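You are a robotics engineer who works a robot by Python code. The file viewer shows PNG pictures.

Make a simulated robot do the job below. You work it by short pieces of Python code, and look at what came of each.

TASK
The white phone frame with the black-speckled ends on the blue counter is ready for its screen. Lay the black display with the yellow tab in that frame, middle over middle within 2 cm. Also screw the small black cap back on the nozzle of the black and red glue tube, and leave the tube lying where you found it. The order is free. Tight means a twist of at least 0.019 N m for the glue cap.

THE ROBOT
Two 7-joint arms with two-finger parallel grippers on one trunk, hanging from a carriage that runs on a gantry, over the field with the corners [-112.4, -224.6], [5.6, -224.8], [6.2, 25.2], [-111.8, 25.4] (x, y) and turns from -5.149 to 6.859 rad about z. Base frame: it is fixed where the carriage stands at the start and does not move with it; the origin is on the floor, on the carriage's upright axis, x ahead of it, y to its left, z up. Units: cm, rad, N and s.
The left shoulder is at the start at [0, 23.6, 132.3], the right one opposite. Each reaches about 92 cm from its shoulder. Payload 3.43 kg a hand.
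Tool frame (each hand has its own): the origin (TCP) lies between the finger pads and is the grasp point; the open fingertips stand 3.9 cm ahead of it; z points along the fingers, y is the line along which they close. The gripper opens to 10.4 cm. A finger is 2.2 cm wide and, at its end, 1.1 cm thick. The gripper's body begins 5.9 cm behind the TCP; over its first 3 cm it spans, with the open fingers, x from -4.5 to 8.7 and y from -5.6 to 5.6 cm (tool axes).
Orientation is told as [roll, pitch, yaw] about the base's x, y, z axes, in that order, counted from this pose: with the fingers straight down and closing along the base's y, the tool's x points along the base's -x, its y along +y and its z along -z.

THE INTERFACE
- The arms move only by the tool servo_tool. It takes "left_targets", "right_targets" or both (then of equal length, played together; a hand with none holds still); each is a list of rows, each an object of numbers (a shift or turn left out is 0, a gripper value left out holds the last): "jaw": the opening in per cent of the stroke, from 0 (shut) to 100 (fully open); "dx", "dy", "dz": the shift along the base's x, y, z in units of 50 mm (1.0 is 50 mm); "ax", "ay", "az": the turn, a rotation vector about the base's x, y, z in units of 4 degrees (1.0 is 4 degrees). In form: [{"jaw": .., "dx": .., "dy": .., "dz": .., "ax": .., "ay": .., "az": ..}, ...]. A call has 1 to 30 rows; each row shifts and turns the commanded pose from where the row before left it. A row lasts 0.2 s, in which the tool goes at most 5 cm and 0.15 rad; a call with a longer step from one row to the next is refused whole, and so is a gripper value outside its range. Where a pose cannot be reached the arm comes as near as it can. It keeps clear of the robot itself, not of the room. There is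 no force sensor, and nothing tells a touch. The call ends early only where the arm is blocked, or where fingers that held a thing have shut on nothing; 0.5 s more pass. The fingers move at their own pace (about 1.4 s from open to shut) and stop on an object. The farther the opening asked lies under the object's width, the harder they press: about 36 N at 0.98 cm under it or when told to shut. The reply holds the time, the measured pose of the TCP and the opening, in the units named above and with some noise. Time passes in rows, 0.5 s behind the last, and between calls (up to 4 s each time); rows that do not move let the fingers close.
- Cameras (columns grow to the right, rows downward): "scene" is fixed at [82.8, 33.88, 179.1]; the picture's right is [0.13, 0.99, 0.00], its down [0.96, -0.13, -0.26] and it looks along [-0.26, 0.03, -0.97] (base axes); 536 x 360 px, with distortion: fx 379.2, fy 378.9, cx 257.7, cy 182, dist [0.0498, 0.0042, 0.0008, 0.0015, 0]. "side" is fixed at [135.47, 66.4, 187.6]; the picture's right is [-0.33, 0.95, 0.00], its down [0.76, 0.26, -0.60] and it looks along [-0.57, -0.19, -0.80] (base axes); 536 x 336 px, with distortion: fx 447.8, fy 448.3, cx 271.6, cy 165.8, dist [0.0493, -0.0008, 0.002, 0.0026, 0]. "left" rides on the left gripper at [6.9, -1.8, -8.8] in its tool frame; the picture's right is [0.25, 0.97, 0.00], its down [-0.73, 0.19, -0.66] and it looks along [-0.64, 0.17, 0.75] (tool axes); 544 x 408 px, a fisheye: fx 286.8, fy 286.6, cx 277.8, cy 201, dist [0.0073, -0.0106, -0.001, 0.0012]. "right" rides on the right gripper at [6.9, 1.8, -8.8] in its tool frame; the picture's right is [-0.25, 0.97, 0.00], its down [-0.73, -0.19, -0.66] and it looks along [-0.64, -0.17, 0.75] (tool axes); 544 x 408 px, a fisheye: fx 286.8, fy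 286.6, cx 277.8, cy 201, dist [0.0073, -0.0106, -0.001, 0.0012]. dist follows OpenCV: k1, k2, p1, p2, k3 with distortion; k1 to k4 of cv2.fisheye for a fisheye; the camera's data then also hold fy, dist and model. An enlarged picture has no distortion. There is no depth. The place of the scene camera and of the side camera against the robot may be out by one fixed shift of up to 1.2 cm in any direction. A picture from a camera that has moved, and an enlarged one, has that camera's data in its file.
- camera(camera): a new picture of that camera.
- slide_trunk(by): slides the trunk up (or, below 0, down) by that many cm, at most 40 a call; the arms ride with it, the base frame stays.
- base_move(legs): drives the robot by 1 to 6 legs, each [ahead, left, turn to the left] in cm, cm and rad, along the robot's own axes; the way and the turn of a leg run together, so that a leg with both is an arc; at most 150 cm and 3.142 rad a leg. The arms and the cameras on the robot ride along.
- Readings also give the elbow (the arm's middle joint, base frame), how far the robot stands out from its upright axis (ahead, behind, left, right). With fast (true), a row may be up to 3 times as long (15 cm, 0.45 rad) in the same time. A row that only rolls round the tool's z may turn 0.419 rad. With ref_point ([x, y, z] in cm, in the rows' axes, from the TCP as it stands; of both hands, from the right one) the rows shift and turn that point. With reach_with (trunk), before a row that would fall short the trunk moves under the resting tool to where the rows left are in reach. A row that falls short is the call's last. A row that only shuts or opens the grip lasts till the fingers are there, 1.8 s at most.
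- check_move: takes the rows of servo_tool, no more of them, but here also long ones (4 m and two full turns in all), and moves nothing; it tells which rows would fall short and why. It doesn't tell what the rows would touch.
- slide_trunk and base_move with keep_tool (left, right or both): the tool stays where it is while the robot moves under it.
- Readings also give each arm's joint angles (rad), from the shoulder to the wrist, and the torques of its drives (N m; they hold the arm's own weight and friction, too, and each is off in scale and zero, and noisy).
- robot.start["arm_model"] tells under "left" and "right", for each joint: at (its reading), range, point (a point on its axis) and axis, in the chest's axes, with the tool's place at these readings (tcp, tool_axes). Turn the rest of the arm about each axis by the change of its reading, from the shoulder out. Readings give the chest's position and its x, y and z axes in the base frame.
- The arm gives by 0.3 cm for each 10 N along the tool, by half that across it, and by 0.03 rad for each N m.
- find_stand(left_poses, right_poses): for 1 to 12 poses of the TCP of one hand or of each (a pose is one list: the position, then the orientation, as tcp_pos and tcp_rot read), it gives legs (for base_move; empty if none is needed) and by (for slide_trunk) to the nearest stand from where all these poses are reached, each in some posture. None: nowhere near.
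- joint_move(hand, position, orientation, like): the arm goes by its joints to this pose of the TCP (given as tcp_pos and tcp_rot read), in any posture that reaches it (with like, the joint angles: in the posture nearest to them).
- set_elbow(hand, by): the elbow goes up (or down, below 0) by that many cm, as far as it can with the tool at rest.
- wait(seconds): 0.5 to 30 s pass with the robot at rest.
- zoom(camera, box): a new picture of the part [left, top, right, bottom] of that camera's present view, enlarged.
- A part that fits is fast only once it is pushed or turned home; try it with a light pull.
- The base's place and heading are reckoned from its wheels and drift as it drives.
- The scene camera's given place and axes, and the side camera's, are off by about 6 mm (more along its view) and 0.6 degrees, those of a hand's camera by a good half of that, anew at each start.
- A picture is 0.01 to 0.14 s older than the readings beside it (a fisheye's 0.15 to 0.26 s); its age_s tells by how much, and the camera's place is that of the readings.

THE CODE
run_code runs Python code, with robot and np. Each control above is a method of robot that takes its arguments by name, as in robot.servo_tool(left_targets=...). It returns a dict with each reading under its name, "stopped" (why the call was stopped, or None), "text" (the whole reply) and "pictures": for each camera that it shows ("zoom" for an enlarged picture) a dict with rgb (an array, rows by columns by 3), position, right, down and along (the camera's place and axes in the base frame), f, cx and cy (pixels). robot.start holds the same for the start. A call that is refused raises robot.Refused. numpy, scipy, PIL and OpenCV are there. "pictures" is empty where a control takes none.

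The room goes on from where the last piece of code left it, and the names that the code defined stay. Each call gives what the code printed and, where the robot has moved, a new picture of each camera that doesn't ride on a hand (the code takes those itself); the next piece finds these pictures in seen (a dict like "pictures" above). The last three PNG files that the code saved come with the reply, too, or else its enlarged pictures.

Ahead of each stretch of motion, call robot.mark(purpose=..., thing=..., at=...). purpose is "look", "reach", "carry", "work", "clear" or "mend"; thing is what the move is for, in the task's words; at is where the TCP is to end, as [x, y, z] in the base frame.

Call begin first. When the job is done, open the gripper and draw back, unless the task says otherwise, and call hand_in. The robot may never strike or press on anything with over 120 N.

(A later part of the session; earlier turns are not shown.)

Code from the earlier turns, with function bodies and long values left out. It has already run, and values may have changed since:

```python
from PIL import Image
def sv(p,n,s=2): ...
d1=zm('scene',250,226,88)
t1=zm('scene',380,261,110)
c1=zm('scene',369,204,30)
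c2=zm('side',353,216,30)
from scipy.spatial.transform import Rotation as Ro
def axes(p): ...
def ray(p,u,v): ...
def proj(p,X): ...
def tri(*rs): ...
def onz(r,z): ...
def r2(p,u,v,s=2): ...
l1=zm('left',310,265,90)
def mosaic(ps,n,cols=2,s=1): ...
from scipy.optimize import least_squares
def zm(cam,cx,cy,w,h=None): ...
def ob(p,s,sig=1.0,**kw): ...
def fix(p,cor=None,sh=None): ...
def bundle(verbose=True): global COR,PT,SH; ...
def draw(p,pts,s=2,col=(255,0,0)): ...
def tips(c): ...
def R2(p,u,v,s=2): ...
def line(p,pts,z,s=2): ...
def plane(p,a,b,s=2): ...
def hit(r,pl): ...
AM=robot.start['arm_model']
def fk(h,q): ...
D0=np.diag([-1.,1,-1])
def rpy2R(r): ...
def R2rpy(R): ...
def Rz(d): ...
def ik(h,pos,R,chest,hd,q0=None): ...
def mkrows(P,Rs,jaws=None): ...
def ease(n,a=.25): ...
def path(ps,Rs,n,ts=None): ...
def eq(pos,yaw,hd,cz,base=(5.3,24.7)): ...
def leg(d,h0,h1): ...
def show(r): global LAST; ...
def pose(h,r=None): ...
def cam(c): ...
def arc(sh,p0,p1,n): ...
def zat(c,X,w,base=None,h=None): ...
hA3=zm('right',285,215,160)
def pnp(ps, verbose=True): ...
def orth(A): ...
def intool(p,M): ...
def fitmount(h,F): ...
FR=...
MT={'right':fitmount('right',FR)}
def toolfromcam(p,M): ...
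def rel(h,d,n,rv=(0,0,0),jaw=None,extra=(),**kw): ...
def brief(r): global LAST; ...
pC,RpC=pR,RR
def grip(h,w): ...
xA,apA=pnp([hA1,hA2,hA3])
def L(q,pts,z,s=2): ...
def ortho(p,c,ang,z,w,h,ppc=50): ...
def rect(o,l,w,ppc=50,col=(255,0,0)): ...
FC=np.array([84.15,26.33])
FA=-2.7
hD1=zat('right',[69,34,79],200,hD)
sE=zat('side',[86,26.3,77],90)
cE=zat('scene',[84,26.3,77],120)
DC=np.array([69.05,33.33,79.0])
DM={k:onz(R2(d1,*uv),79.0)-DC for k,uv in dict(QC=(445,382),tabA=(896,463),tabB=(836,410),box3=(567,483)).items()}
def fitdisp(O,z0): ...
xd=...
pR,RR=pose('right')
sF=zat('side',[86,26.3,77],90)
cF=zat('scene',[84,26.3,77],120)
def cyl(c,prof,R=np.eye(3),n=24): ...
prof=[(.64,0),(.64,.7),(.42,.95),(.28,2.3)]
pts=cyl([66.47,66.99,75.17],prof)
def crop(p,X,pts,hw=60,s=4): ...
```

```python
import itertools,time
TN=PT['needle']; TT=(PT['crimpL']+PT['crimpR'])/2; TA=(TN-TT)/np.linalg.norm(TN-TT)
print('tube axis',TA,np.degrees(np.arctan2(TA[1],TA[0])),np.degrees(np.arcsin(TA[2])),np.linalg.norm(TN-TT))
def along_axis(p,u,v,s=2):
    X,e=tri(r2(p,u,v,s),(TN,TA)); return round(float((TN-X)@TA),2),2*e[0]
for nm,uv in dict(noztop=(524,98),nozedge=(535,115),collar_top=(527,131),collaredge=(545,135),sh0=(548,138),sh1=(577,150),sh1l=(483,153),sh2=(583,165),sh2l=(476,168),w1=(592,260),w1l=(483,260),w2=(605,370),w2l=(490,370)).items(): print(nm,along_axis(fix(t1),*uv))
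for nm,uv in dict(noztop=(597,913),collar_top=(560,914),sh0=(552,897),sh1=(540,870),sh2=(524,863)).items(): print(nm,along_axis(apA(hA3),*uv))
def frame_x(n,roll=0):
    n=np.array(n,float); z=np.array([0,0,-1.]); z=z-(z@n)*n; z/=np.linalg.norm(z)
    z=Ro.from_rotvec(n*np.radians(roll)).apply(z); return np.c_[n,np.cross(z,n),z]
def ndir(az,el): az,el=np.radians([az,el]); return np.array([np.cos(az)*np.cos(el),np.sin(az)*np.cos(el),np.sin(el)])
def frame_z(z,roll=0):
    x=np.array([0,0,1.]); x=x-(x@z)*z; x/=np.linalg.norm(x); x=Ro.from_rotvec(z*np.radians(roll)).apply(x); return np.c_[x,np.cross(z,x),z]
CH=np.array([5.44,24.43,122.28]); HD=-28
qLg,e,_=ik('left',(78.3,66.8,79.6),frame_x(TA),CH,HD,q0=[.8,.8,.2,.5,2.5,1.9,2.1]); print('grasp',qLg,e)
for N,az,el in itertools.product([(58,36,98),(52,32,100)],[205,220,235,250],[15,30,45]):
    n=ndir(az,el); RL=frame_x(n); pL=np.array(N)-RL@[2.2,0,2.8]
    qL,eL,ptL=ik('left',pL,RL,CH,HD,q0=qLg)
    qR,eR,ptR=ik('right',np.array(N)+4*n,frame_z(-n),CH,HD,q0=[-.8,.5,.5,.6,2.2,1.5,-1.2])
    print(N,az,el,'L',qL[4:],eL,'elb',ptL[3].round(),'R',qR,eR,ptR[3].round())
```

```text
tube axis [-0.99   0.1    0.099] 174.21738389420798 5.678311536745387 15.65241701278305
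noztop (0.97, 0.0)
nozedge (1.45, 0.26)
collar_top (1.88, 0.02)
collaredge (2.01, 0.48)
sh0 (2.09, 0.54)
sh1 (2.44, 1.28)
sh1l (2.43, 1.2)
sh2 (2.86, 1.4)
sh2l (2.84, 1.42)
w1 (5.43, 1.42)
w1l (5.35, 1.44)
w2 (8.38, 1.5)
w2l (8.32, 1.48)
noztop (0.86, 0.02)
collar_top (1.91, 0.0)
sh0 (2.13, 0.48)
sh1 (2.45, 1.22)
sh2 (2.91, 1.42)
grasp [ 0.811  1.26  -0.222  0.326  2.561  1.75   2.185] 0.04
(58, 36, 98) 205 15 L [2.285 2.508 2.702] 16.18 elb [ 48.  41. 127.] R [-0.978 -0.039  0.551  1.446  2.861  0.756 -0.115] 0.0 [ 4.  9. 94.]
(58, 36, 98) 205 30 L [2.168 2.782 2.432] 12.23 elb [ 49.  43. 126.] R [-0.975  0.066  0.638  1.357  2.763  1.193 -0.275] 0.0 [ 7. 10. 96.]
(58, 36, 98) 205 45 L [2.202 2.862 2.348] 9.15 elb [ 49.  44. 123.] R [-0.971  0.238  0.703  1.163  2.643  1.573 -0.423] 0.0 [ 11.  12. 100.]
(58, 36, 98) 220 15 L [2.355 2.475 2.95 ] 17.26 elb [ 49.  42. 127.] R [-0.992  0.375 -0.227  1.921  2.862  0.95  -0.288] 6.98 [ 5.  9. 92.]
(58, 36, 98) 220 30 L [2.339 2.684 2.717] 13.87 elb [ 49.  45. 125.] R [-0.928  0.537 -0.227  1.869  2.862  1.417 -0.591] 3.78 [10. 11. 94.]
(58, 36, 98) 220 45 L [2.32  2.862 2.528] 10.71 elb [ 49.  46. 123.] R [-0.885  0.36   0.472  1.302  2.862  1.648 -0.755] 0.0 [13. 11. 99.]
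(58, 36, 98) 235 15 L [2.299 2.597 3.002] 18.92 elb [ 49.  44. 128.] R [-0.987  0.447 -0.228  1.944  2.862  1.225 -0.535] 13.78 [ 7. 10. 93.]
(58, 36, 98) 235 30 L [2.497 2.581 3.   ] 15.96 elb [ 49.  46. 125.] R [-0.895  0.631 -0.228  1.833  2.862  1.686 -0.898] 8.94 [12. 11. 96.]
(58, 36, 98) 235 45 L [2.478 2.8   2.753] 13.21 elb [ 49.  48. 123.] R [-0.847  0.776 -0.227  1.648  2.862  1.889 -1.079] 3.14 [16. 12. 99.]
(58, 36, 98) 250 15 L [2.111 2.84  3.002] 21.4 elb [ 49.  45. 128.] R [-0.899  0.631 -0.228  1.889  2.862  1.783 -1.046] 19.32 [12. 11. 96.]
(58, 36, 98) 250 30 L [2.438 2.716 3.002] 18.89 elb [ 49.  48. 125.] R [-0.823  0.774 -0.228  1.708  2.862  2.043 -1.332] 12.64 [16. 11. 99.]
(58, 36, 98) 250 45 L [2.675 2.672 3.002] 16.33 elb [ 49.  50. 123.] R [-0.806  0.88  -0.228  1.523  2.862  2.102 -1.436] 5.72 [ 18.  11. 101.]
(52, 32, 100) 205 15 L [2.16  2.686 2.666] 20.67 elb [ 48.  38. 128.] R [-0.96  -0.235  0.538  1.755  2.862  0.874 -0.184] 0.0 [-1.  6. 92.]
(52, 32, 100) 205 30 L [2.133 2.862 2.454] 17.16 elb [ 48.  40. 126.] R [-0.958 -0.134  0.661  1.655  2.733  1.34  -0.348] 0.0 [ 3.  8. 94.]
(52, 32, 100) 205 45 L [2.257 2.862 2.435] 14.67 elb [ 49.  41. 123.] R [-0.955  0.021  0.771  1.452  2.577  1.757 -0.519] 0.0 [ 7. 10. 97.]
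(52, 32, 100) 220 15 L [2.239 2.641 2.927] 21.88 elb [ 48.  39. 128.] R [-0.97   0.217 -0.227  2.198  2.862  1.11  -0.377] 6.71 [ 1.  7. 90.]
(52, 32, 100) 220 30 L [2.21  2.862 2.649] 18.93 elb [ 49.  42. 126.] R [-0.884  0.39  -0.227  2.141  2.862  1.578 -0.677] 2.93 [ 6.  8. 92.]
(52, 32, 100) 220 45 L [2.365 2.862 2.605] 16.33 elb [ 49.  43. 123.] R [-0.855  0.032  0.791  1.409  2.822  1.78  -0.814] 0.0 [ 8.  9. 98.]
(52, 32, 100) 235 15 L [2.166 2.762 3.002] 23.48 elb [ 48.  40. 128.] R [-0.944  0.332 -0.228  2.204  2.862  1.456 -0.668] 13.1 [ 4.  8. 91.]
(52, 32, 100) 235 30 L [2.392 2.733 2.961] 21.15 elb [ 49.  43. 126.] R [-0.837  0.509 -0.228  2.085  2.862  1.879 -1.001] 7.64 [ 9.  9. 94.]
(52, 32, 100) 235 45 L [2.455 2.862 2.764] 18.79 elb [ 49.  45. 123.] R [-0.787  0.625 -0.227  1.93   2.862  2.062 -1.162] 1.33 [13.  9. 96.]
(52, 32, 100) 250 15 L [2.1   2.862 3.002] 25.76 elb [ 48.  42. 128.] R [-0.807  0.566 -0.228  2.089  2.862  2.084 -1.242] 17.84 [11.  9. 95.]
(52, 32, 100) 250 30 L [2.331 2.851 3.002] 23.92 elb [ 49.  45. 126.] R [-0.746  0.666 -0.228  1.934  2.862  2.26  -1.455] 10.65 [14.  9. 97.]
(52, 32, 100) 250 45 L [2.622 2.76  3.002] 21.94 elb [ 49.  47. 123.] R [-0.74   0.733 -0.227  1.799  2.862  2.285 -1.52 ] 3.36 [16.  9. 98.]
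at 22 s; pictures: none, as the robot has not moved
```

```python
HD=-32
for tilt in (5.7,0,-5):
    qLg,e,_=ik('left',(78.3,66.8,79.6),frame_x(ndir(174.2,tilt)),CH,HD,q0=[.8,.4,.5,.7,2.5,1.9,2.1]); print('grasp',tilt,qLg,e)
for N,az,el in itertools.product([(62,40,96),(58,36,94),(54,32,100)],[190,200,210],[20,32,45]):
    n=ndir(az,el); RL=frame_x(n); pL=np.array(N)-RL@[2.2,0,2.8]
    qL,eL,ptL=ik('left',pL,RL,CH,HD,q0=[.4,.2,.8,.9,2.2,2.4,2.3])
    qR,eR,ptR=ik('right',np.array(N)+4*n,frame_z(-n),CH,HD,q0=[-.8,.3,.6,.9,2.2,1.5,-.5])
    print(N,az,el,'L',qL,eL,ptL[3].round(),'R',qR,eR,ptR[3].round())
```

```text
grasp 5.7 [0.899 0.954 0.137 0.37  2.497 1.883 2.1  ] 0.0
grasp 0 [0.913 0.737 0.323 0.487 2.542 1.878 2.086] 0.0
grasp -5 [0.926 0.608 0.405 0.586 2.599 1.842 2.09 ] 0.0
(62, 40, 96) 190 20 L [0.509 0.086 1.658 0.035 1.935 2.862 2.103] 2.64 [ 35.  44. 113.] R [-1.163  0.271  0.486  1.105  2.306  0.893  0.379] 0.0 [ 8. 15. 98.]
(62, 40, 96) 190 32 L [0.523 0.108 1.571 0.035 1.989 2.862 2.115] 7.08 [ 35.  44. 112.] R [-1.146  0.363  0.542  1.016  2.405  1.162  0.15 ] 0.0 [ 10.  16. 100.]
(62, 40, 96) 190 45 L [0.531 0.433 1.119 0.035 2.051 2.862 2.134] 11.87 [ 41.  44. 111.] R [-1.122  0.534  0.542  0.862  2.441  1.428 -0.02 ] 0.0 [ 13.  17. 104.]
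(62, 40, 96) 200 20 L [0.54  0.087 1.658 0.035 1.989 2.862 2.266] 2.38 [ 35.  44. 113.] R [-1.09   0.209  0.527  1.139  2.661  0.788  0.075] 0.0 [ 8. 13. 97.]
(62, 40, 96) 200 32 L [0.564 0.08  1.603 0.035 2.075 2.862 2.283] 6.34 [ 35.  45. 112.] R [-1.083  0.312  0.571  1.054  2.66   1.1   -0.095] 0.0 [ 10.  14. 100.]
(62, 40, 96) 200 45 L [0.579 0.27  1.313 0.035 2.176 2.862 2.318] 10.89 [ 38.  45. 111.] R [-1.072  0.49   0.57   0.894  2.619  1.394 -0.231] 0.0 [ 13.  16. 103.]
(62, 40, 96) 210 20 L [0.57  0.088 1.658 0.035 2.041 2.862 2.427] 2.18 [ 35.  45. 113.] R [-1.052  0.559 -0.226  1.621  2.862  0.868 -0.2  ] 2.08 [ 8. 13. 95.]
(62, 40, 96) 210 32 L [0.604 0.045 1.645 0.035 2.153 2.862 2.446] 5.27 [ 34.  45. 112.] R [-1.022  0.674 -0.223  1.566  2.862  1.186 -0.381] 0.39 [11. 14. 97.]
(62, 40, 96) 210 45 L [0.626 0.174 1.425 0.035 2.286 2.862 2.488] 9.43 [ 37.  46. 111.] R [-1.02   0.481  0.576  0.9    2.795  1.387 -0.457] 0.0 [ 14.  15. 103.]
(58, 36, 94) 190 20 L [ 0.425 -0.012  1.658  0.101  1.967  2.862  2.195] 3.77 [ 33.  42. 111.] R [-1.143  0.048  0.53   1.306  2.339  0.903  0.334] 0.0 [ 4. 11. 95.]
(58, 36, 94) 190 32 L [ 0.445 -0.02   1.658  0.035  2.034  2.862  2.203] 5.84 [ 33.  43. 111.] R [-1.125  0.126  0.605  1.228  2.423  1.196  0.1  ] 0.0 [ 6. 13. 97.]
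(58, 36, 94) 190 45 L [ 0.46  -0.035  1.605  0.035  2.116  2.862  2.234] 10.51 [ 33.  43. 110.] R [-1.1    0.268  0.648  1.082  2.438  1.494 -0.083] 0.0 [ 10.  14. 100.]
(58, 36, 94) 200 20 L [ 0.457 -0.124  1.658  0.254  2.023  2.862  2.362] 3.73 [ 32.  43. 109.] R [-1.061 -0.004  0.56   1.335  2.705  0.799  0.023] 0.0 [ 3. 10. 94.]
(58, 36, 94) 200 32 L [ 0.488 -0.019  1.658  0.035  2.114  2.862  2.362] 5.1 [ 33.  43. 111.] R [-1.054  0.085  0.622  1.262  2.682  1.134 -0.144] 0.0 [ 6. 11. 96.]
(58, 36, 94) 200 45 L [ 0.51  -0.074  1.649  0.035  2.225  2.862  2.399] 9.21 [ 33.  44. 110.] R [-1.044  0.234  0.664  1.11   2.619  1.458 -0.289] 0.0 [10. 13. 99.]
(58, 36, 94) 210 20 L [ 0.488 -0.237  1.658  0.411  2.076  2.862  2.531] 3.51 [ 31.  44. 108.] R [-1.03   0.385 -0.226  1.817  2.862  0.899 -0.224] 2.61 [ 4. 10. 92.]
(58, 36, 94) 210 32 L [ 0.529 -0.018  1.658  0.035  2.187  2.862  2.515] 4.29 [ 34.  44. 111.] R [-0.993  0.499 -0.225  1.781  2.862  1.239 -0.422] 0.7 [ 7. 11. 94.]
(58, 36, 94) 210 45 L [ 0.56  -0.082  1.658  0.035  2.323  2.862  2.552] 7.53 [ 33.  44. 110.] R [-0.987  0.231  0.666  1.112  2.794  1.455 -0.511] 0.0 [10. 12. 99.]
(54, 32, 100) 190 20 L [0.324 0.097 1.658 0.035 2.015 2.862 2.319] 9.37 [ 34.  41. 113.] R [-1.117 -0.115  0.628  1.556  2.393  1.083  0.132] 0.0 [ 1.  9. 94.]
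(54, 32, 100) 190 32 L [0.35  0.036 1.658 0.035 2.114 2.862 2.342] 10.55 [ 34.  41. 112.] R [-1.098 -0.024  0.714  1.459  2.408  1.406 -0.073] 0.0 [ 4. 11. 96.]
(54, 32, 100) 190 45 L [ 0.367 -0.032  1.658  0.035  2.233  2.862  2.394] 13.53 [ 33.  42. 111.] R [-1.072  0.115  0.793  1.282  2.372  1.727 -0.252] 0.0 [ 8. 13. 99.]
(54, 32, 100) 200 20 L [ 0.356 -0.407  1.658  0.711  2.09   2.862  2.524] 9.04 [ 28.  42. 106.] R [-1.024 -0.152  0.638  1.59   2.728  1.007 -0.134] 0.0 [ 0.  8. 94.]
(54, 32, 100) 200 32 L [0.391 0.039 1.658 0.035 2.195 2.862 2.504] 9.99 [ 34.  42. 112.] R [-1.019 -0.054  0.72   1.492  2.655  1.359 -0.283] 0.0 [ 4. 10. 96.]
(54, 32, 100) 200 45 L [ 0.416 -0.03   1.658  0.035  2.341  2.862  2.559] 12.18 [ 33.  42. 111.] R [-1.01   0.09   0.8    1.308  2.551  1.699 -0.433] 0.0 [ 8. 12. 99.]
(54, 32, 100) 210 20 L [ 0.386 -0.504  1.658  0.843  2.142  2.862  2.699] 8.36 [ 26.  43. 105.] R [-0.981  0.313 -0.227  2.092  2.862  1.151 -0.369] 2.3 [ 2.  9. 91.]
(54, 32, 100) 210 32 L [0.431 0.042 1.658 0.035 2.265 2.862 2.659] 9.51 [ 34.  42. 112.] R [-0.936  0.137  0.36   1.719  2.862  1.435 -0.536] 0.0 [ 5.  9. 94.]
(54, 32, 100) 210 45 L [ 0.465 -0.027  1.658  0.035  2.433  2.862  2.709] 10.73 [ 33.  43. 111.] R [-0.946  0.092  0.8    1.306  2.72   1.702 -0.629] 0.0 [ 8. 11. 99.]
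at 22 s; pictures: none, as the robot has not moved
```

```python
from scipy.optimize import minimize
def body(h,q,hd,ch,spin=False):
    t,R,pts=fk(h,q); C=Rz(hd); t=C@t+ch; R=C@R; pts=pts@C.T+ch
    S=[(pts[2],6.5),(pts[3],6.5)]+[(pts[3]+(pts[5]-pts[3])*s,5.5) for s in(.2,.4,.6,.8,1)]+[(t+R@[0,0,-15],4.8)]
    S+=[(t+R@[0,y,-8.5],3.8) for y in(-3.2,0,3.2)]
    if spin: S+=[(t+R@[7.8*np.cos(a),7.8*np.sin(a),-10],2.5) for a in np.arange(12)*np.pi/6]
    else: S+=[(t+R@[7.7,-2 if h=='left' else 2,-10],2.5)]
    return t,R,np.array([s[0] for s in S]),np.array([s[1] for s in S])
def graspR(tilt,rev): return frame_x(ndir(174.2,-tilt))@(Rz(180) if rev else np.eye(3))
GP=TN-4.5*TA
def design(tilt,rev,hd,ch=CH,Nd=(58,40,97)):
    Rg=graspR(tilt,rev); pg=GP-Rg@[0,0,2.9]
    qg,e,_=ik('left',pg,Rg,ch,hd,q0=[.6,.4,.5,.7,2.5,1.7,-1 if rev else 2.1])
    nt=Rg.T@TA; Nt=Rg.T@(TN-2*TA-pg)
    lo,hi=np.array(AM['left']['range']).T
    def parts(x):
        tL,RL,SL,rL=body('left',x[:7],hd,ch); tR,RR_,SR,rR=body('right',x[7:],hd,ch,True)
        N=tL+RL@Nt; n=RL@nt
        D=np.linalg.norm(SL[:,None]-SR[None],axis=2)-rL[:,None]-rR[None]
        return N,n,tR,RR_,D,np.r_[SL[2:,2]-rL[2:],SR[3:,2]-rR[3:]],tL,RL
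    def res(x):
        N,n,tR,RR_,D,Z,tL,RL=parts(x)
        m=np.minimum(x-np.r_[lo,lo],np.r_[hi,hi]-x)
        return np.r_[10*(tR+3.9*RR_[:,2]-N),300*(RR_[:,2]+n),20*np.maximum(0,.4-m),np.maximum(0,6-D.min(0)),np.maximum(0,90-Z),.12*(N-Nd),.5*Ro.from_matrix(RL@Rg.T).as_rotvec(),1*(x[2]-x[3]+.2),1*(x[9]-x[10]+.2),.1*x[13]]
    s=least_squares(res,np.r_[.2,.3,.7,.8,2.5,2,qg[6]+.5,-.7,.3,.6,.9,2.6,1.5,0],max_nfev=80)
    N,n,tR,RR_,D,Z,tL,RL=parts(s.x)
    print(tilt,rev,hd,'grasp',qg,e,'\n  N',N,'az/el',np.degrees([np.arctan2(n[1],n[0]),np.arcsin(n[2])]).round(),'Lz',RL[:,2],'gap',D.min().round(1),'turn',np.degrees(Ro.from_matrix(RL@Rg.T).magnitude()).round(),'\n  L',s.x[:7],'R',s.x[7:])
    return s.x,N,n,tL,RL
t0=time.time()
for a in[(0,0,-32),(0,1,-32),(15,1,-18),(22,1,-12)]: design(*a)
print(time.time()-t0)
```

```text
0 0 -32 grasp [0.91  0.767 0.316 0.443 2.557 1.848 2.104] 0.0 
  N [ 68.87   35.462 101.408] az/el [-163.   -6.] Lz [ 0.293 -0.284 -0.913] gap 3.8 turn 33.0 
  L [ 0.529 -0.11   1.269  1.091  2.473  2.476  2.643] R [-0.989  0.389  0.284  1.039  1.754  0.163  2.603]
0 1 -32 grasp [ 0.91   0.768  0.318  0.44   2.557  1.847 -1.038] 0.0 
  N [80.897 29.92  95.733] az/el [-170.   17.] Lz [-0.166 -0.156 -0.974] gap 5.5 turn 22.0 
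  L [ 0.411  1.335 -0.056  0.425  2.463  2.336 -0.481] R [-0.879  1.103 -0.055  0.432  2.464  0.287  0.945]
15 1 -18 grasp [ 0.645  0.653  0.35   0.567  2.782  1.589 -0.917] 0.0 
  N [ 58.3    39.24  101.879] az/el [-149.   -8.] Lz [ 0.604 -0.089 -0.792] gap 5.9 turn 46.0 
  L [ 0.189 -0.62   1.259  1.688  2.463  2.055  0.035] R [-0.873 -0.301  0.941  1.088  2.431  0.022  2.527]
22 1 -12 grasp [ 0.537  0.83  -0.169  0.963  2.862  1.517 -0.892] 0.01 
  N [60.024 21.179 97.97 ] az/el [-169.    8.] Lz [ 0.384 -0.219 -0.897] gap 4.2 turn 27.0 
  L [-0.238 -0.159  1.271  1.022  2.475  2.066  0.049] R [-0.621 -0.662  1.113  1.353  2.466  0.51   0.033]
1.1820905208587646
at 22 s; pictures: none, as the robot has not moved
```

```python
def design(tilt,rev,hd,qL0,qR0,ch=CH,Nd=(58,36,96),el=35,mg=.35):
    Rg=graspR(tilt,rev); pg=GP-Rg@[0,0,2.9]
    nt=Rg.T@TA; Nt=Rg.T@(TN-2*TA-pg)
    lo,hi=np.array(AM['left']['range']).T
    def parts(x):
        tL,RL,SL,rL=body('left',x[:7],hd,ch); tR,RR_,SR,rR=body('right',x[7:],hd,ch,True)
        N=tL+RL@Nt; n=RL@nt
        D=np.linalg.norm(SL[:,None]-SR[None],axis=2)-rL[:,None]-rR[None]
        return N,n,tR,RR_,D,np.r_[SL[2:,2]-rL[2:],SR[3:,2]-rR[3:]],tL,RL
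    def res(x):
        N,n,tR,RR_,D,Z,tL,RL=parts(x)
        m=np.minimum(x-np.r_[lo,lo],np.r_[hi,hi]-x)
        return np.r_[10*(tR+3.9*RR_[:,2]-N),300*(RR_[:,2]+n),20*np.maximum(0,mg-m),np.maximum(0,5-D.min(0)),np.maximum(0,90-Z),.12*(N-Nd),.5*Ro.from_matrix(RL@Rg.T).as_rotvec(),1*(x[2]-x[3]+.2),1*(x[9]-x[10]+.2),.1*x[13],
                     10*np.maximum(0,1.1-abs(x[[5,12]])),4*(n[2]-np.sin(np.radians(el)))]
    s=least_squares(res,np.r_[qL0,qR0],max_nfev=150)
    N,n,tR,RR_,D,Z,tL,RL=parts(s.x)
    print(tilt,rev,hd,'cost',round(s.cost,1),'N',N,'az/el',np.degrees([np.arctan2(n[1],n[0]),np.arcsin(n[2])]).round(),'Lz',RL[:,2],'gap',D.min().round(1),'turn',np.degrees(Ro.from_matrix(RL@Rg.T).magnitude()).round(),'\n  L',s.x[:7],'R',s.x[7:])
    return s.x,N,n,tL,RL
for hd in(-30,-18,0):
  for tilt,rev in[(0,0),(0,1),(15,1)]:
    for nm,qL0,qR0 in[('none',[.2,.3,.7,.8,2.5,2,0 if rev else 2.5],[-.7,.3,.6,.9,2.6,1.5,0]),('Rflip',[.2,.3,.7,.8,2.5,2,.3 if rev else 2.7],[-.7,.3,.6,.9,1.2,-1.6,0]),('Lflip',[.2,.3,.7,.8,1.4,-1.7,1.5 if rev else -1.5],[-.7,.3,.6,.9,2.5,1.8,0])]:
        print(nm,end=' '); design(tilt,rev,hd,qL0,qR0,el=60 if nm=='Lflip' else 35)
```

```text
none 0 0 -30 cost 6.2 N [70.925 16.503 93.038] az/el [164.  26.] Lz [-0.394 -0.17  -0.903] gap 3.8 turn 26.0 
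  L [ 0.161  1.354 -0.118  0.352  2.522  2.443  2.417] R [-0.851  0.321  0.679  0.745  2.131  1.008  1.345]
Rflip 0 0 -30 cost 6.8 N [63.728 23.154 93.465] az/el [-172.   24.] Lz [-0.252 -0.366 -0.896] gap 3.7 turn 32.0 
  L [0.3   0.151 1.312 0.365 2.554 2.586 2.686] R [-0.852  0.188  0.265  1.496  0.011 -0.965  1.338]
Lflip 0 0 -30 cost 1.3 N [58.288 36.347 95.822] az/el [135.  56.] Lz [ 0.41   0.848 -0.336] gap 3.7 turn 101.0 
  L [-0.231 -0.377  1.006  1.189 -0.298 -2.513 -0.153] R [-1.186  1.153  0.169  0.385  1.894  1.977 -0.124]
none 0 1 -30 cost 5.9 N [61.578 18.084 93.94 ] az/el [-179.   23.] Lz [-0.267 -0.334 -0.904] gap 4.4 turn 28.0 
  L [ 0.187  0.159  1.314  0.37   2.556  2.567 -0.453] R [-0.823  0.051  0.339  1.578  2.524  0.983 -0.132]
Rflip 0 1 -30 cost 0.6 N [58.103 35.255 95.908] az/el [-90.  26.] Lz [ 0.209 -0.334 -0.919] gap 8.7 turn 101.0 
  L [ 0.546 -0.666  1.308  1.534  2.516  2.515  0.78 ] R [-0.654  0.736  0.373  0.573  1.675 -1.808 -0.   ]
Lflip 0 1 -30 cost 0.5 N [57.832 35.868 97.524] az/el [130.  61.] Lz [ 0.607  0.764 -0.22 ] gap 8.6 turn 116.0 
  L [-0.297 -0.595  1.052  1.336 -0.609 -2.197  2.654] R [-1.156  1.262  0.084  0.384  1.937  2.068 -0.014]
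none 15 1 -30 cost 4.2 N [45.077 20.869 97.54 ] az/el [-171.   24.] Lz [ 0.059 -0.426 -0.903] gap 4.4 turn 38.0 
  L [ 0.09  -0.809  1.309  1.721  2.536  2.525 -0.034] R [-0.959 -0.693  0.852  1.868  2.529  1.061 -0.293]
Rflip 15 1 -30 cost 0.2 N [57.958 35.551 95.232] az/el [-130.   31.] Lz [ 0.181 -0.333 -0.925] gap 6.3 turn 71.0 
  L [ 0.536 -0.607  1.308  1.447  2.514  2.514  0.212] R [-0.808  0.061  0.83   1.03   0.93  -1.242 -0.   ]
Lflip 15 1 -30 cost 0.5 N [58.557 36.388 96.373] az/el [135.  60.] Lz [ 0.554  0.69  -0.466] gap 5.0 turn 109.0 
  L [-0.215 -0.607  1.125  1.386 -0.335 -2.222  2.653] R [-1.161  1.222  0.109  0.384  1.965  1.988 -0.002]
none 0 0 -18 cost 3.6 N [69.784 24.793 93.383] az/el [171.  25.] Lz [-0.352 -0.208 -0.912] gap 3.9 turn 24.0 
  L [ 0.064  1.354 -0.113  0.362  2.518  2.432  2.432] R [-0.808  0.139  0.858  0.764  2.082  1.04   1.349]
Rflip 0 0 -18 cost 20.8 N [ 32.384  41.277 129.043] az/el [-114.   -3.] Lz [ 0.823 -0.226 -0.522] gap 3.4 turn 91.0 
  L [-1.535  0.329  1.325  2.25   0.144  2.547  2.733] R [-0.903 -0.604  1.313  1.819  1.01  -1.196  1.304]
Lflip 0 0 -18 cost 1.3 N [58.41  36.394 95.788] az/el [128.  56.] Lz [ 0.372  0.831 -0.413] gap 3.7 turn 99.0 
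  L [-0.39  -0.126  0.894  1.077 -0.217 -2.513 -0.199] R [-1.04   1.112  0.207  0.405  1.785  2.155  0.241]
none 0 1 -18 cost 3.7 N [60.412 26.205 93.94 ] az/el [-170.   23.] Lz [-0.215 -0.359 -0.908] gap 4.6 turn 32.0 
  L [ 0.109  0.164  1.309  0.372  2.548  2.564 -0.423] R [-0.786 -0.066  0.418  1.627  2.517  1.001 -0.678]
Rflip 0 1 -18 cost 0.5 N [57.985 35.362 96.019] az/el [-92.  26.] Lz [ 0.201 -0.343 -0.918] gap 8.8 turn 99.0 
  L [ 0.292 -0.419  1.2    1.402  2.516  2.515  0.8  ] R [-0.491  0.432  0.583  0.783  1.641 -1.794  0.   ]
Lflip 0 1 -18 cost 0.5 N [57.915 36.085 96.503] az/el [122.  59.] Lz [ 0.542  0.771 -0.333] gap 7.1 turn 110.0 
  L [-0.44  -0.325  0.961  1.2   -0.471 -2.24   2.653] R [-1.019  1.21   0.126  0.385  1.814  2.219 -0.007]
none 15 1 -18 cost 2.9 N [44.81  27.223 97.071] az/el [-161.   25.] Lz [ 0.114 -0.406 -0.907] gap 4.5 turn 45.0 
  L [ 0.035 -0.774  1.312  1.669  2.534  2.524 -0.015] R [-0.933 -0.755  0.891  1.874  2.525  1.064  0.245]
Rflip 15 1 -18 cost 0.2 N [58.057 35.588 95.265] az/el [-132.   31.] Lz [ 0.167 -0.341 -0.925] gap 6.2 turn 69.0 
  L [ 0.282 -0.342  1.182  1.309  2.514  2.514  0.218] R [-0.679 -0.127  0.938  1.138  0.81  -1.206  0.   ]
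Lflip 15 1 -18 cost 1.6 N [57.322 30.79  97.997] az/el [-44.  68.] Lz [ 0.802  0.114 -0.586] gap 5.0 turn 174.0 
  L [-0.327 -0.805  1.006  1.848 -0.161 -1.582  0.843] R [-0.637  1.268  0.084  0.42   2.516  2.513 -0.047]
none 0 0 0 cost 1.5 N [64.104 34.495 92.308] az/el [-163.   32.] Lz [-0.356 -0.308 -0.882] gap 3.7 turn 39.0 
  L [-0.078  1.25  -0.032  0.381  2.514  2.513  2.662] R [-0.621 -0.224  0.955  1.171  2.506  1.098  0.006]
Rflip 0 0 0 cost 24.3 N [ 26.742  46.543 131.267] az/el [-101.   -3.] Lz [ 0.898 -0.056 -0.436] gap 3.8 turn 103.0 
  L [-1.537  0.355  1.317  2.244  0.283  2.549  2.732] R [-0.907 -0.597  1.312  1.9    0.884 -1.236  1.64 ]
Lflip 0 0 0 cost 1.3 N [58.789 37.613 95.838] az/el [101.  65.] Lz [ 0.282  0.837 -0.47 ] gap 3.7 turn 106.0 
  L [-0.598  0.266  0.613  0.943 -0.155 -2.494 -0.48 ] R [-0.746  1.258  0.073  0.383  1.76   2.499 -0.485]
none 0 1 0 cost 0.6 N [64.088 33.303 92.251] az/el [-163.   31.] Lz [-0.357 -0.277 -0.892] gap 4.8 turn 37.0 
  L [-0.105  1.311 -0.105  0.38   2.515  2.476 -0.451] R [-0.605 -0.233  0.907  1.239  2.515  1.092  0.284]
Rflip 0 1 0 cost 0.5 N [58.04  35.462 95.848] az/el [-96.  25.] Lz [ 0.156 -0.345 -0.925] gap 8.9 turn 95.0 
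  L [-0.039 -0.009  0.982  1.168  2.517  2.516  0.735] R [-0.231  0.009  0.843  1.043  1.567 -1.714 -0.   ]
Lflip 0 1 0 cost 0.8 N [58.547 38.331 98.48 ] az/el [145.  64.] Lz [ 0.459  0.872 -0.168] gap 4.9 turn 112.0 
  L [-0.635  0.13   0.588  1.052 -0.669 -2.179  2.616] R [-0.785  0.604  0.845  0.503  1.823  2.318  0.503]
none 15 1 0 cost 1.8 N [48.192 31.375 98.474] az/el [-154.   24.] Lz [ 0.164 -0.383 -0.909] gap 4.5 turn 50.0 
  L [-0.153 -0.404  1.309  1.298  2.531  2.519 -0.018] R [-0.743 -0.803  0.955  1.877  2.525  1.082  0.238]
Rflip 15 1 0 cost 0.2 N [58.445 35.597 95.107] az/el [-139.   31.] Lz [ 0.102 -0.341 -0.934] gap 5.2 turn 62.0 
  L [-0.052  0.108  0.932  1.047  2.514  2.514  0.092] R [-0.507 -0.453  1.108  1.308  0.529 -1.119  0.   ]
Lflip 15 1 0 cost 0.8 N [60.767 38.348 94.531] az/el [118.  56.] Lz [ 0.863  0.354 -0.361] gap 5.0 turn 127.0 
  L [-0.509 -0.56   1.068  1.294 -0.636 -1.256  2.044] R [-0.801  1.255  0.016  0.383  1.727  2.282  0.031]
at 22 s; pictures: none, as the robot has not moved
```

```python
p0,R0=pose('right'); R1=Rz(177.5)@D0
P,Rs=path([p0,p0+[0,.1,3],(85,32,87),(77,50,88),(68,64.5,86.5),(66.4,67.3,83.0)],[R0]*2+[R1]*4,19,ts=[0,5,13,32,50,57])
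rows=mkrows(P,Rs,[None]*6+[3.6]*14); ck=robot.check_move(right_targets=rows)['text']; print(ck,np.linalg.norm(np.diff(P,axis=0),axis=1).max())
if ck.startswith('every'):
    robot.mark(purpose='reach',thing='small black cap',at=[66.4,67.3,79.2])
    r=robot.servo_tool(right_targets=rows); brief(r)
```

```text
every row is in reach 4.451464993995789
t 26.2 stopped None chest [5.44, 24.43, 122.28]
left [-2.29, 72.35, 95.45] [0.001, 0.001, 1.191] w 10.39 q [0.033, -0.576, 1.539, 1.096, 1.85, 2.855, 1.817] tq [-0.56, 9.96, 16.04, 8.5, 0.12, 0.02, 0.04] el [-14.13, 39.32, 102.82]
right [66.27, 67.34, 82.9] [0.002, 0.004, 3.098] w 3.59 q [0.265, 0.712, 0.443, 0.443, 2.503, 1.95, 0.333] tq [0.63, 22.04, 15.26, 12.95, 0.02, -0.01, -0.05] el [43.5, 37.33, 106.78]
at 26 s; pictures: scene, side
```

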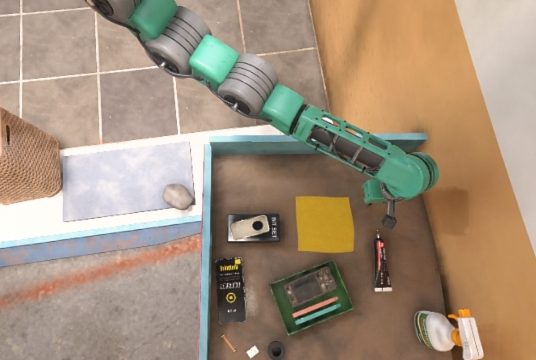

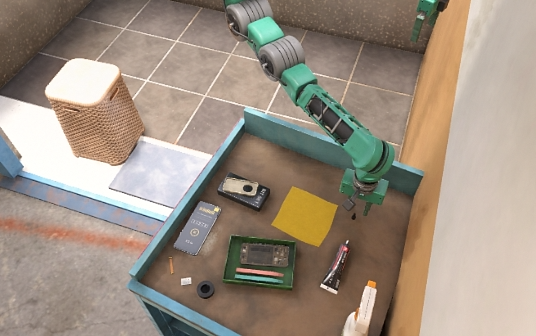

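```python
CAP=np.array([66.47,66.99,75.17])
hG=cam('right'); hG1=zat('right',CAP+[0,0,1.5],110,hG)
sG=zat('side',CAP+[0,0,3],60)
sF=zat('side',[84.15,26.3,76],100); cF=zat('scene',[84,26.3,76],120)
mosaic([ortho(fix(p),FC,FA,75.8,20,10) for p in(sF,cF)],'c.png',cols=1)
sv(hG1,'a.png'); sv(sG,'b.png')
```

```text
tile 1000 500
at 26 s; pictures: c.png, a.png, b.png
```

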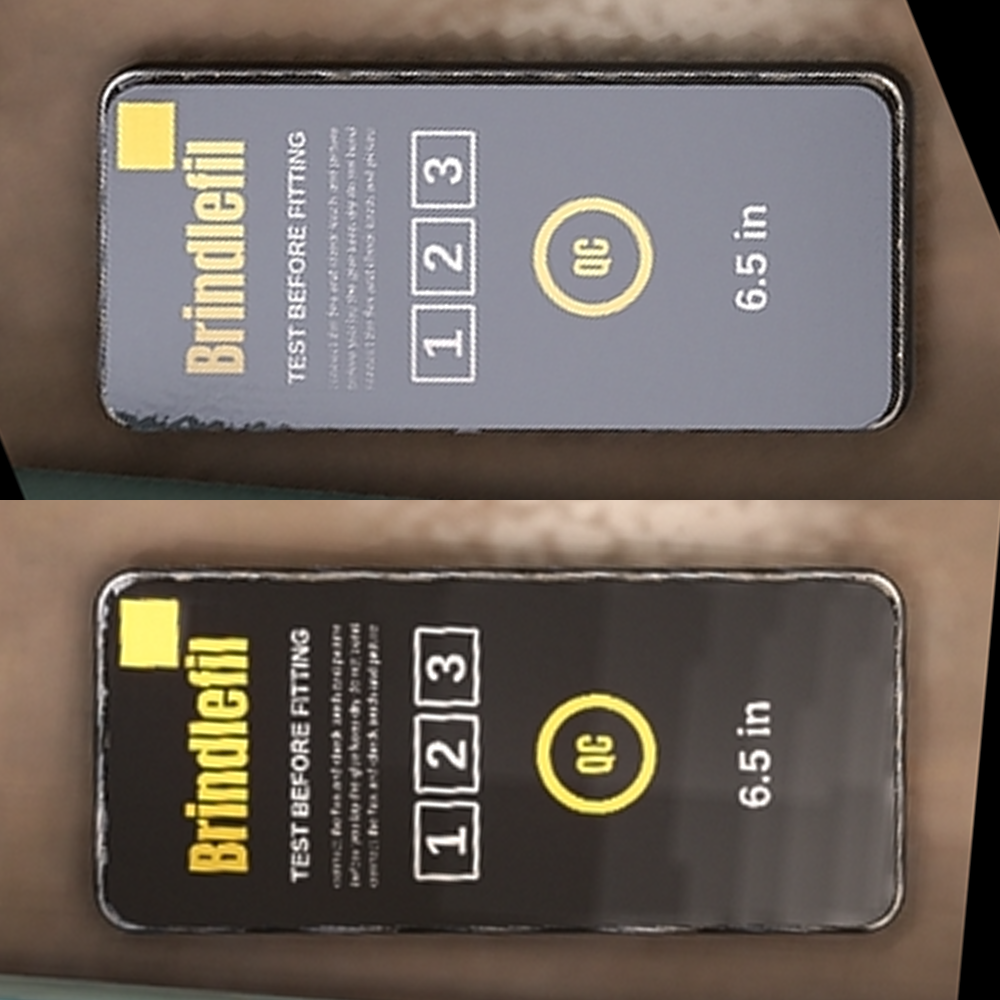

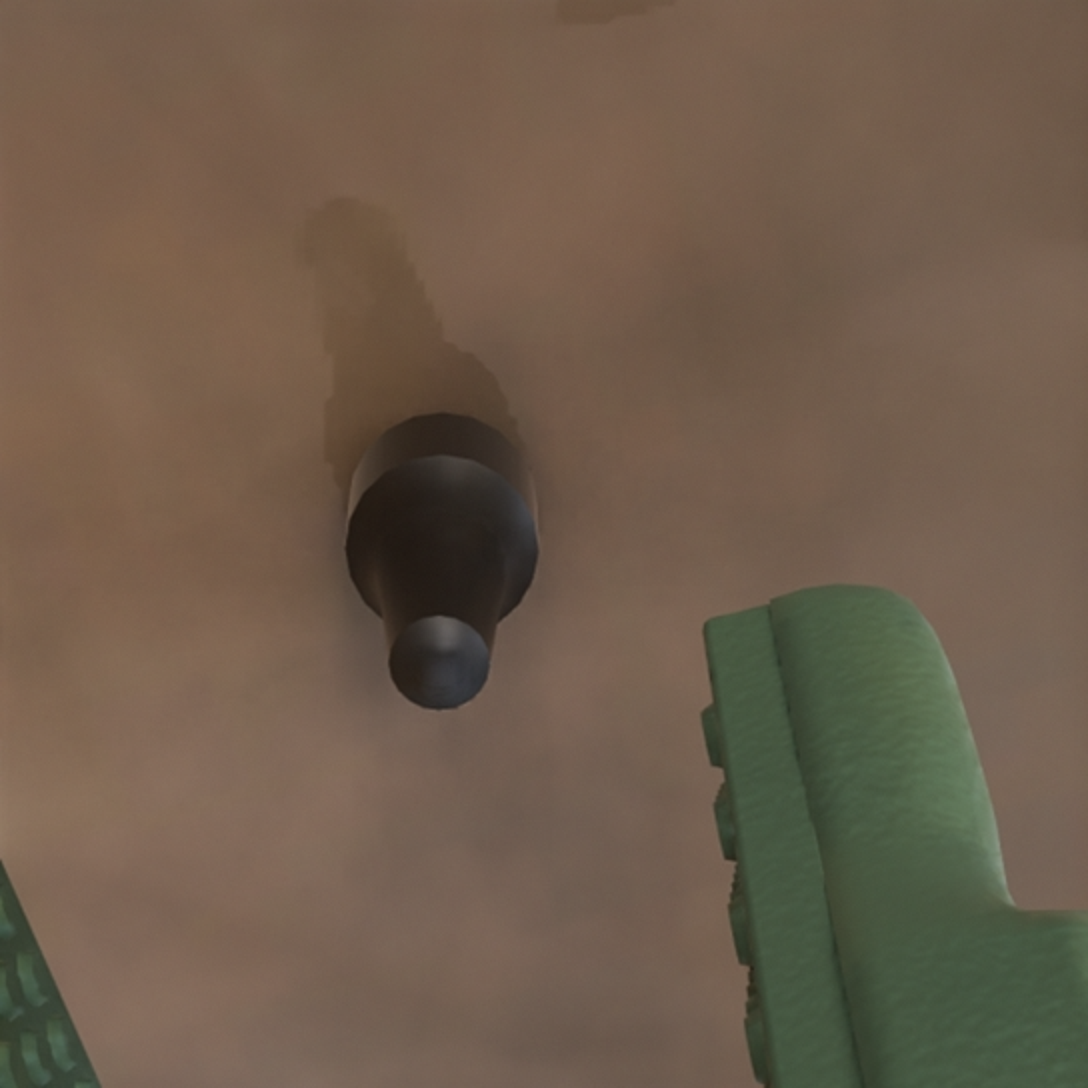

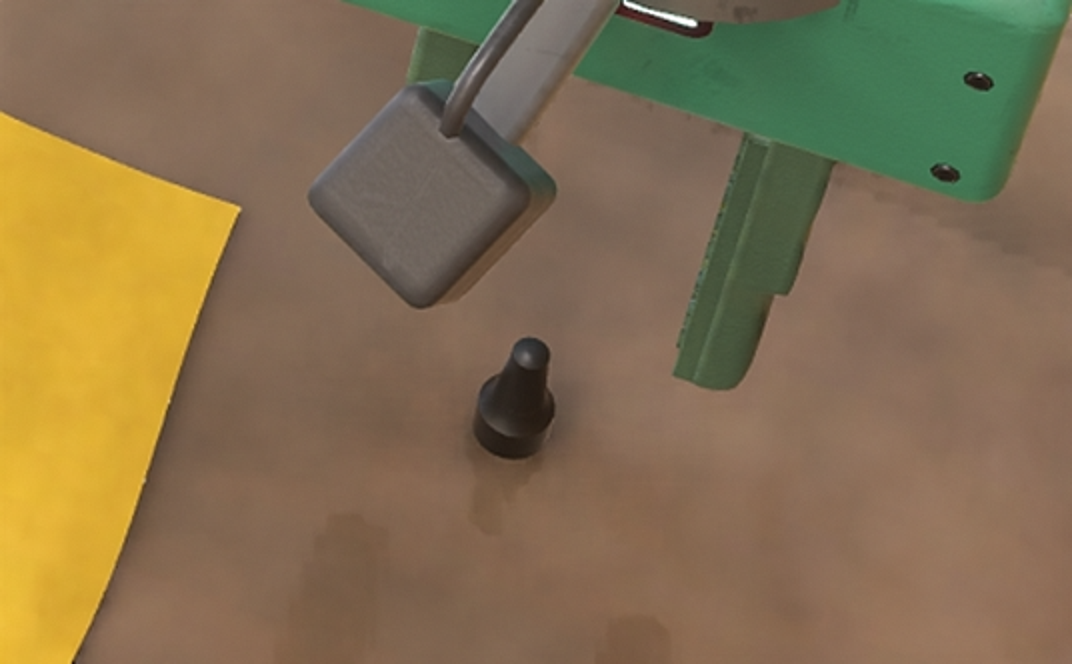

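```python
hG2=zm('right',255,160,90)
zs=[zat('right',PT[k],50,hG) for k in('clothA','clothB','clothC','needle')]
mosaic(zs,'a.png'); sv(hG2,'b.png'); sv(hG,'c.png')
```

```text
tile 544 544
at 26 s; pictures: a.png, b.png, c.png
```

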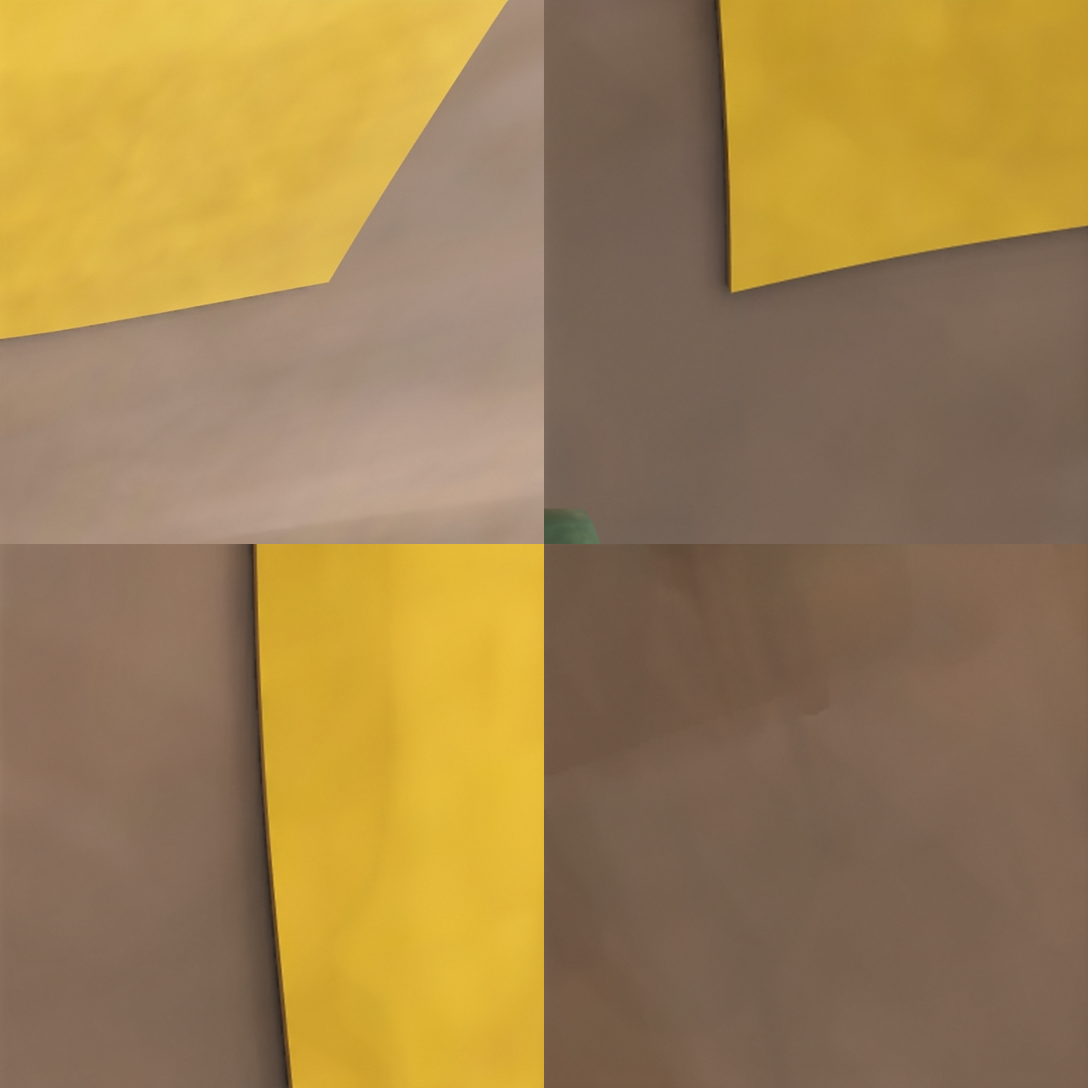

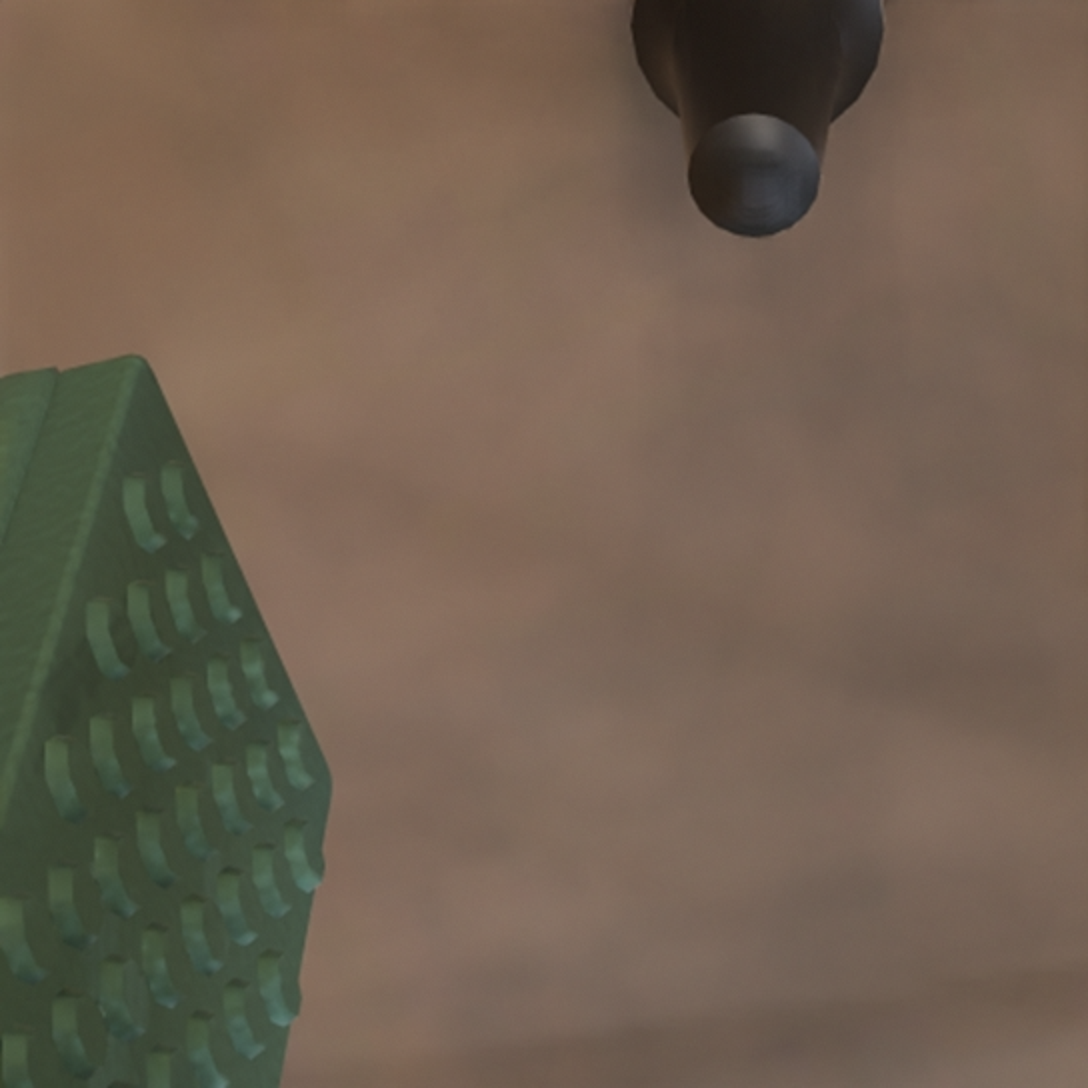

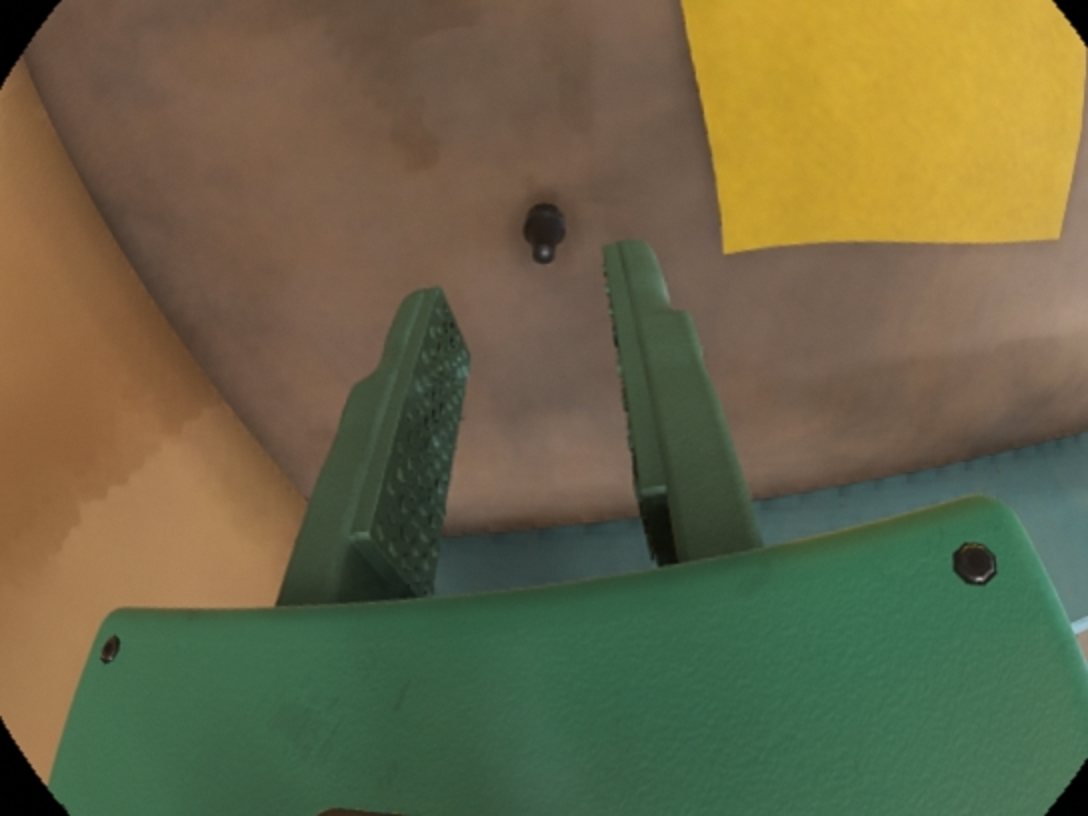

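```python
h2=lambda u:(u+.5)/2-.5
FR2=FR+[(hG1,h2(704),h2(622),1,1,1,3.59),(hG2,h2(140),h2(355),1,-1,1,3.59),(hG2,h2(332),h2(782),-1,-1,1,3.59),(hD1,h2(760),h2(136),1,1,1,6.9),(hD1,h2(978),h2(685),1,1,0,6.9),(hD1,h2(984),h2(929),-1,1,0,6.9)]
MT['right']=fitmount('right',FR2)
def camat(p,t,R,M):
    q=dict(p); q['position']=t+R@M[0]; q['right'],q['down'],q['along']=M[1]@R.T; return q
def fittool(h,HO,FO,srot=.005):
    p0,R0=pose(h)
    def mk(x): return p0+x[:3],Ro.from_rotvec(x[3:]).as_matrix()@R0
    def res(x):
        t,R=mk(x); r=[]
        for p,X,u,v in HO:
            o,d=ray(camat(p,t,R,MT[h]),u,v); r+=list(np.cross(X-o,d)/.04)
        for p,Xt,u,v in FO:
            o,d=ray(fix(p),u,v); r+=list(np.cross(t+R@Xt-o,d)/.05)
        return np.r_[r,x[3:]/srot]
    s=least_squares(res,np.zeros(6)); t,R=mk(s.x); print('offset',s.x,'res',np.abs(s.fun).max().round(1),'TCP',t,R2rpy(R),'tip',t+R@[0,0,3.9]); return t,R
t,R=fittool('right',[(zs[0],PT['clothA'],329,282),(zs[1],PT['clothB'],731-544,292),(hG1,CAP+[0,0,2.3],h2(439),h2(662)),(hG1,CAP+[0,0,.7],h2(442),h2(547))],[(sG,[1.06,-1.9,3.87],h2(674),h2(376))])
print('cap base in tool',R.T@(CAP-t))
Image.fromarray(draw(camat(hG1,t,R,MT['right']),cyl(CAP,[(.62,0),(.62,.7),(.3,2.3)]))['rgb']).save('a.png')
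```

```text
[0.026 0.551 0.004] [-0.27   0.233  0.1  ] [ 1.114 -3.097  0.278] sd [0.038 0.03  0.076] [0.095 0.12  0.112]
[  4.743  23.192  -2.678   5.186  -1.723   8.64   -4.702  26.018  -2.39   23.37   -0.05   -2.476   1.953   7.046   3.968 -25.736   5.227 -30.967
   0.746 -35.365   3.033   0.253  -2.146 -18.213  -0.551 -18.411]
offset [-0.184 -0.023 -0.065  0.007 -0.005  0.002] res 3.3 TCP [66.086 67.317 82.835] [-0.005  0.008  3.1  ] tip [66.119 67.335 78.935]
cap base in tool [0.334 0.349 7.666]
at 26 s; pictures: a.png
```

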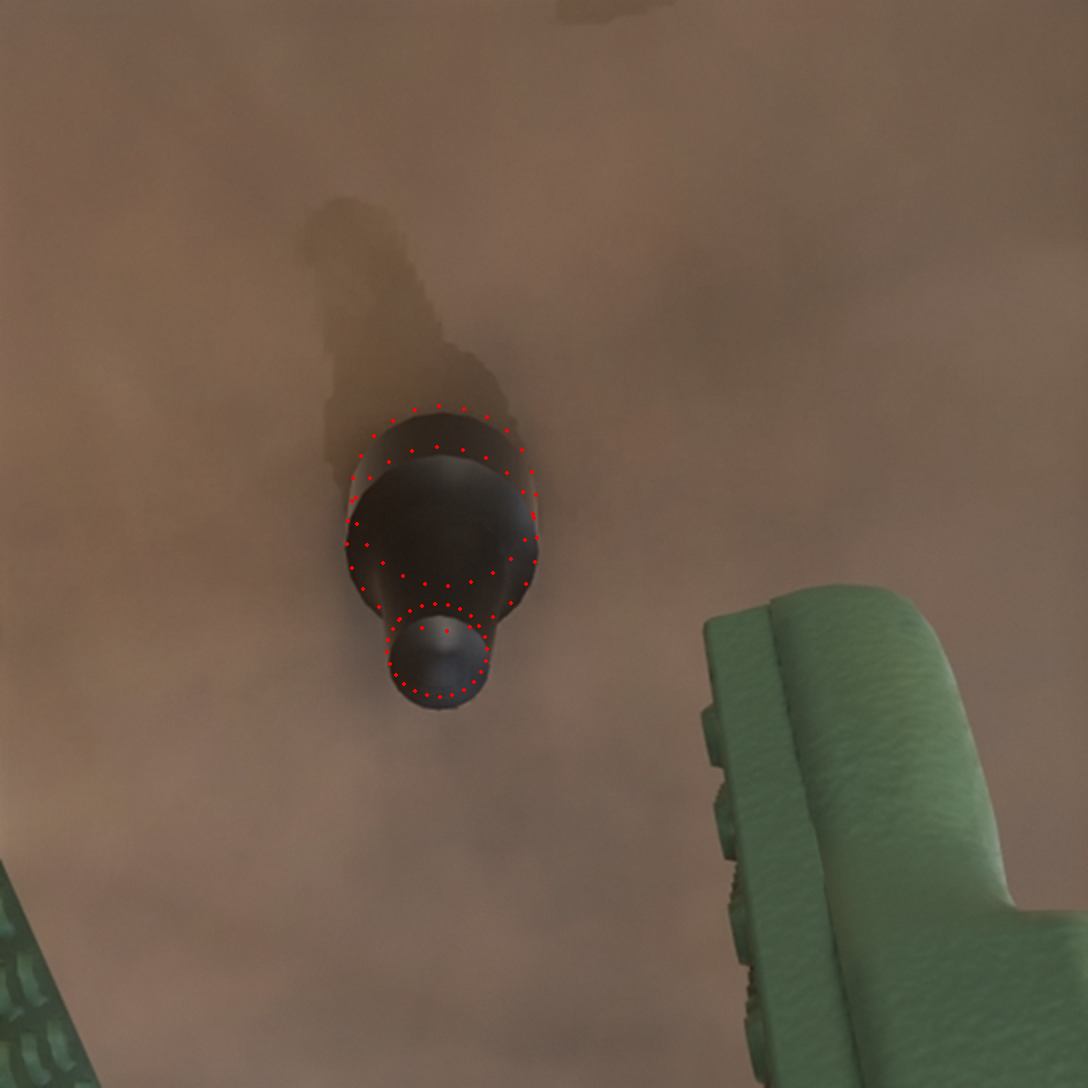

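```python
R0p=dict(robot.start['pictures']['right'])
hG3=zm('right',325,255,60); hG4=zm('right',198,280,60)
mosaic([hG3,hG4],'a.png')
def cropimg(p,u,v,hw=22,s=12):
    a=p['rgb'][v-hw:v+hw,u-hw:u+hw].astype(np.uint8); return {'rgb':np.array(Image.fromarray(a).resize((2*hw*s,2*hw*s),Image.BICUBIC))}
mosaic([cropimg(R0p,372,102),cropimg(R0p,172,162),cropimg(R0p,128,264),cropimg(R0p,425,212)],'b.png')
```

```text
tile 544 544
tile 528 528
at 26 s; pictures: a.png, b.png
```

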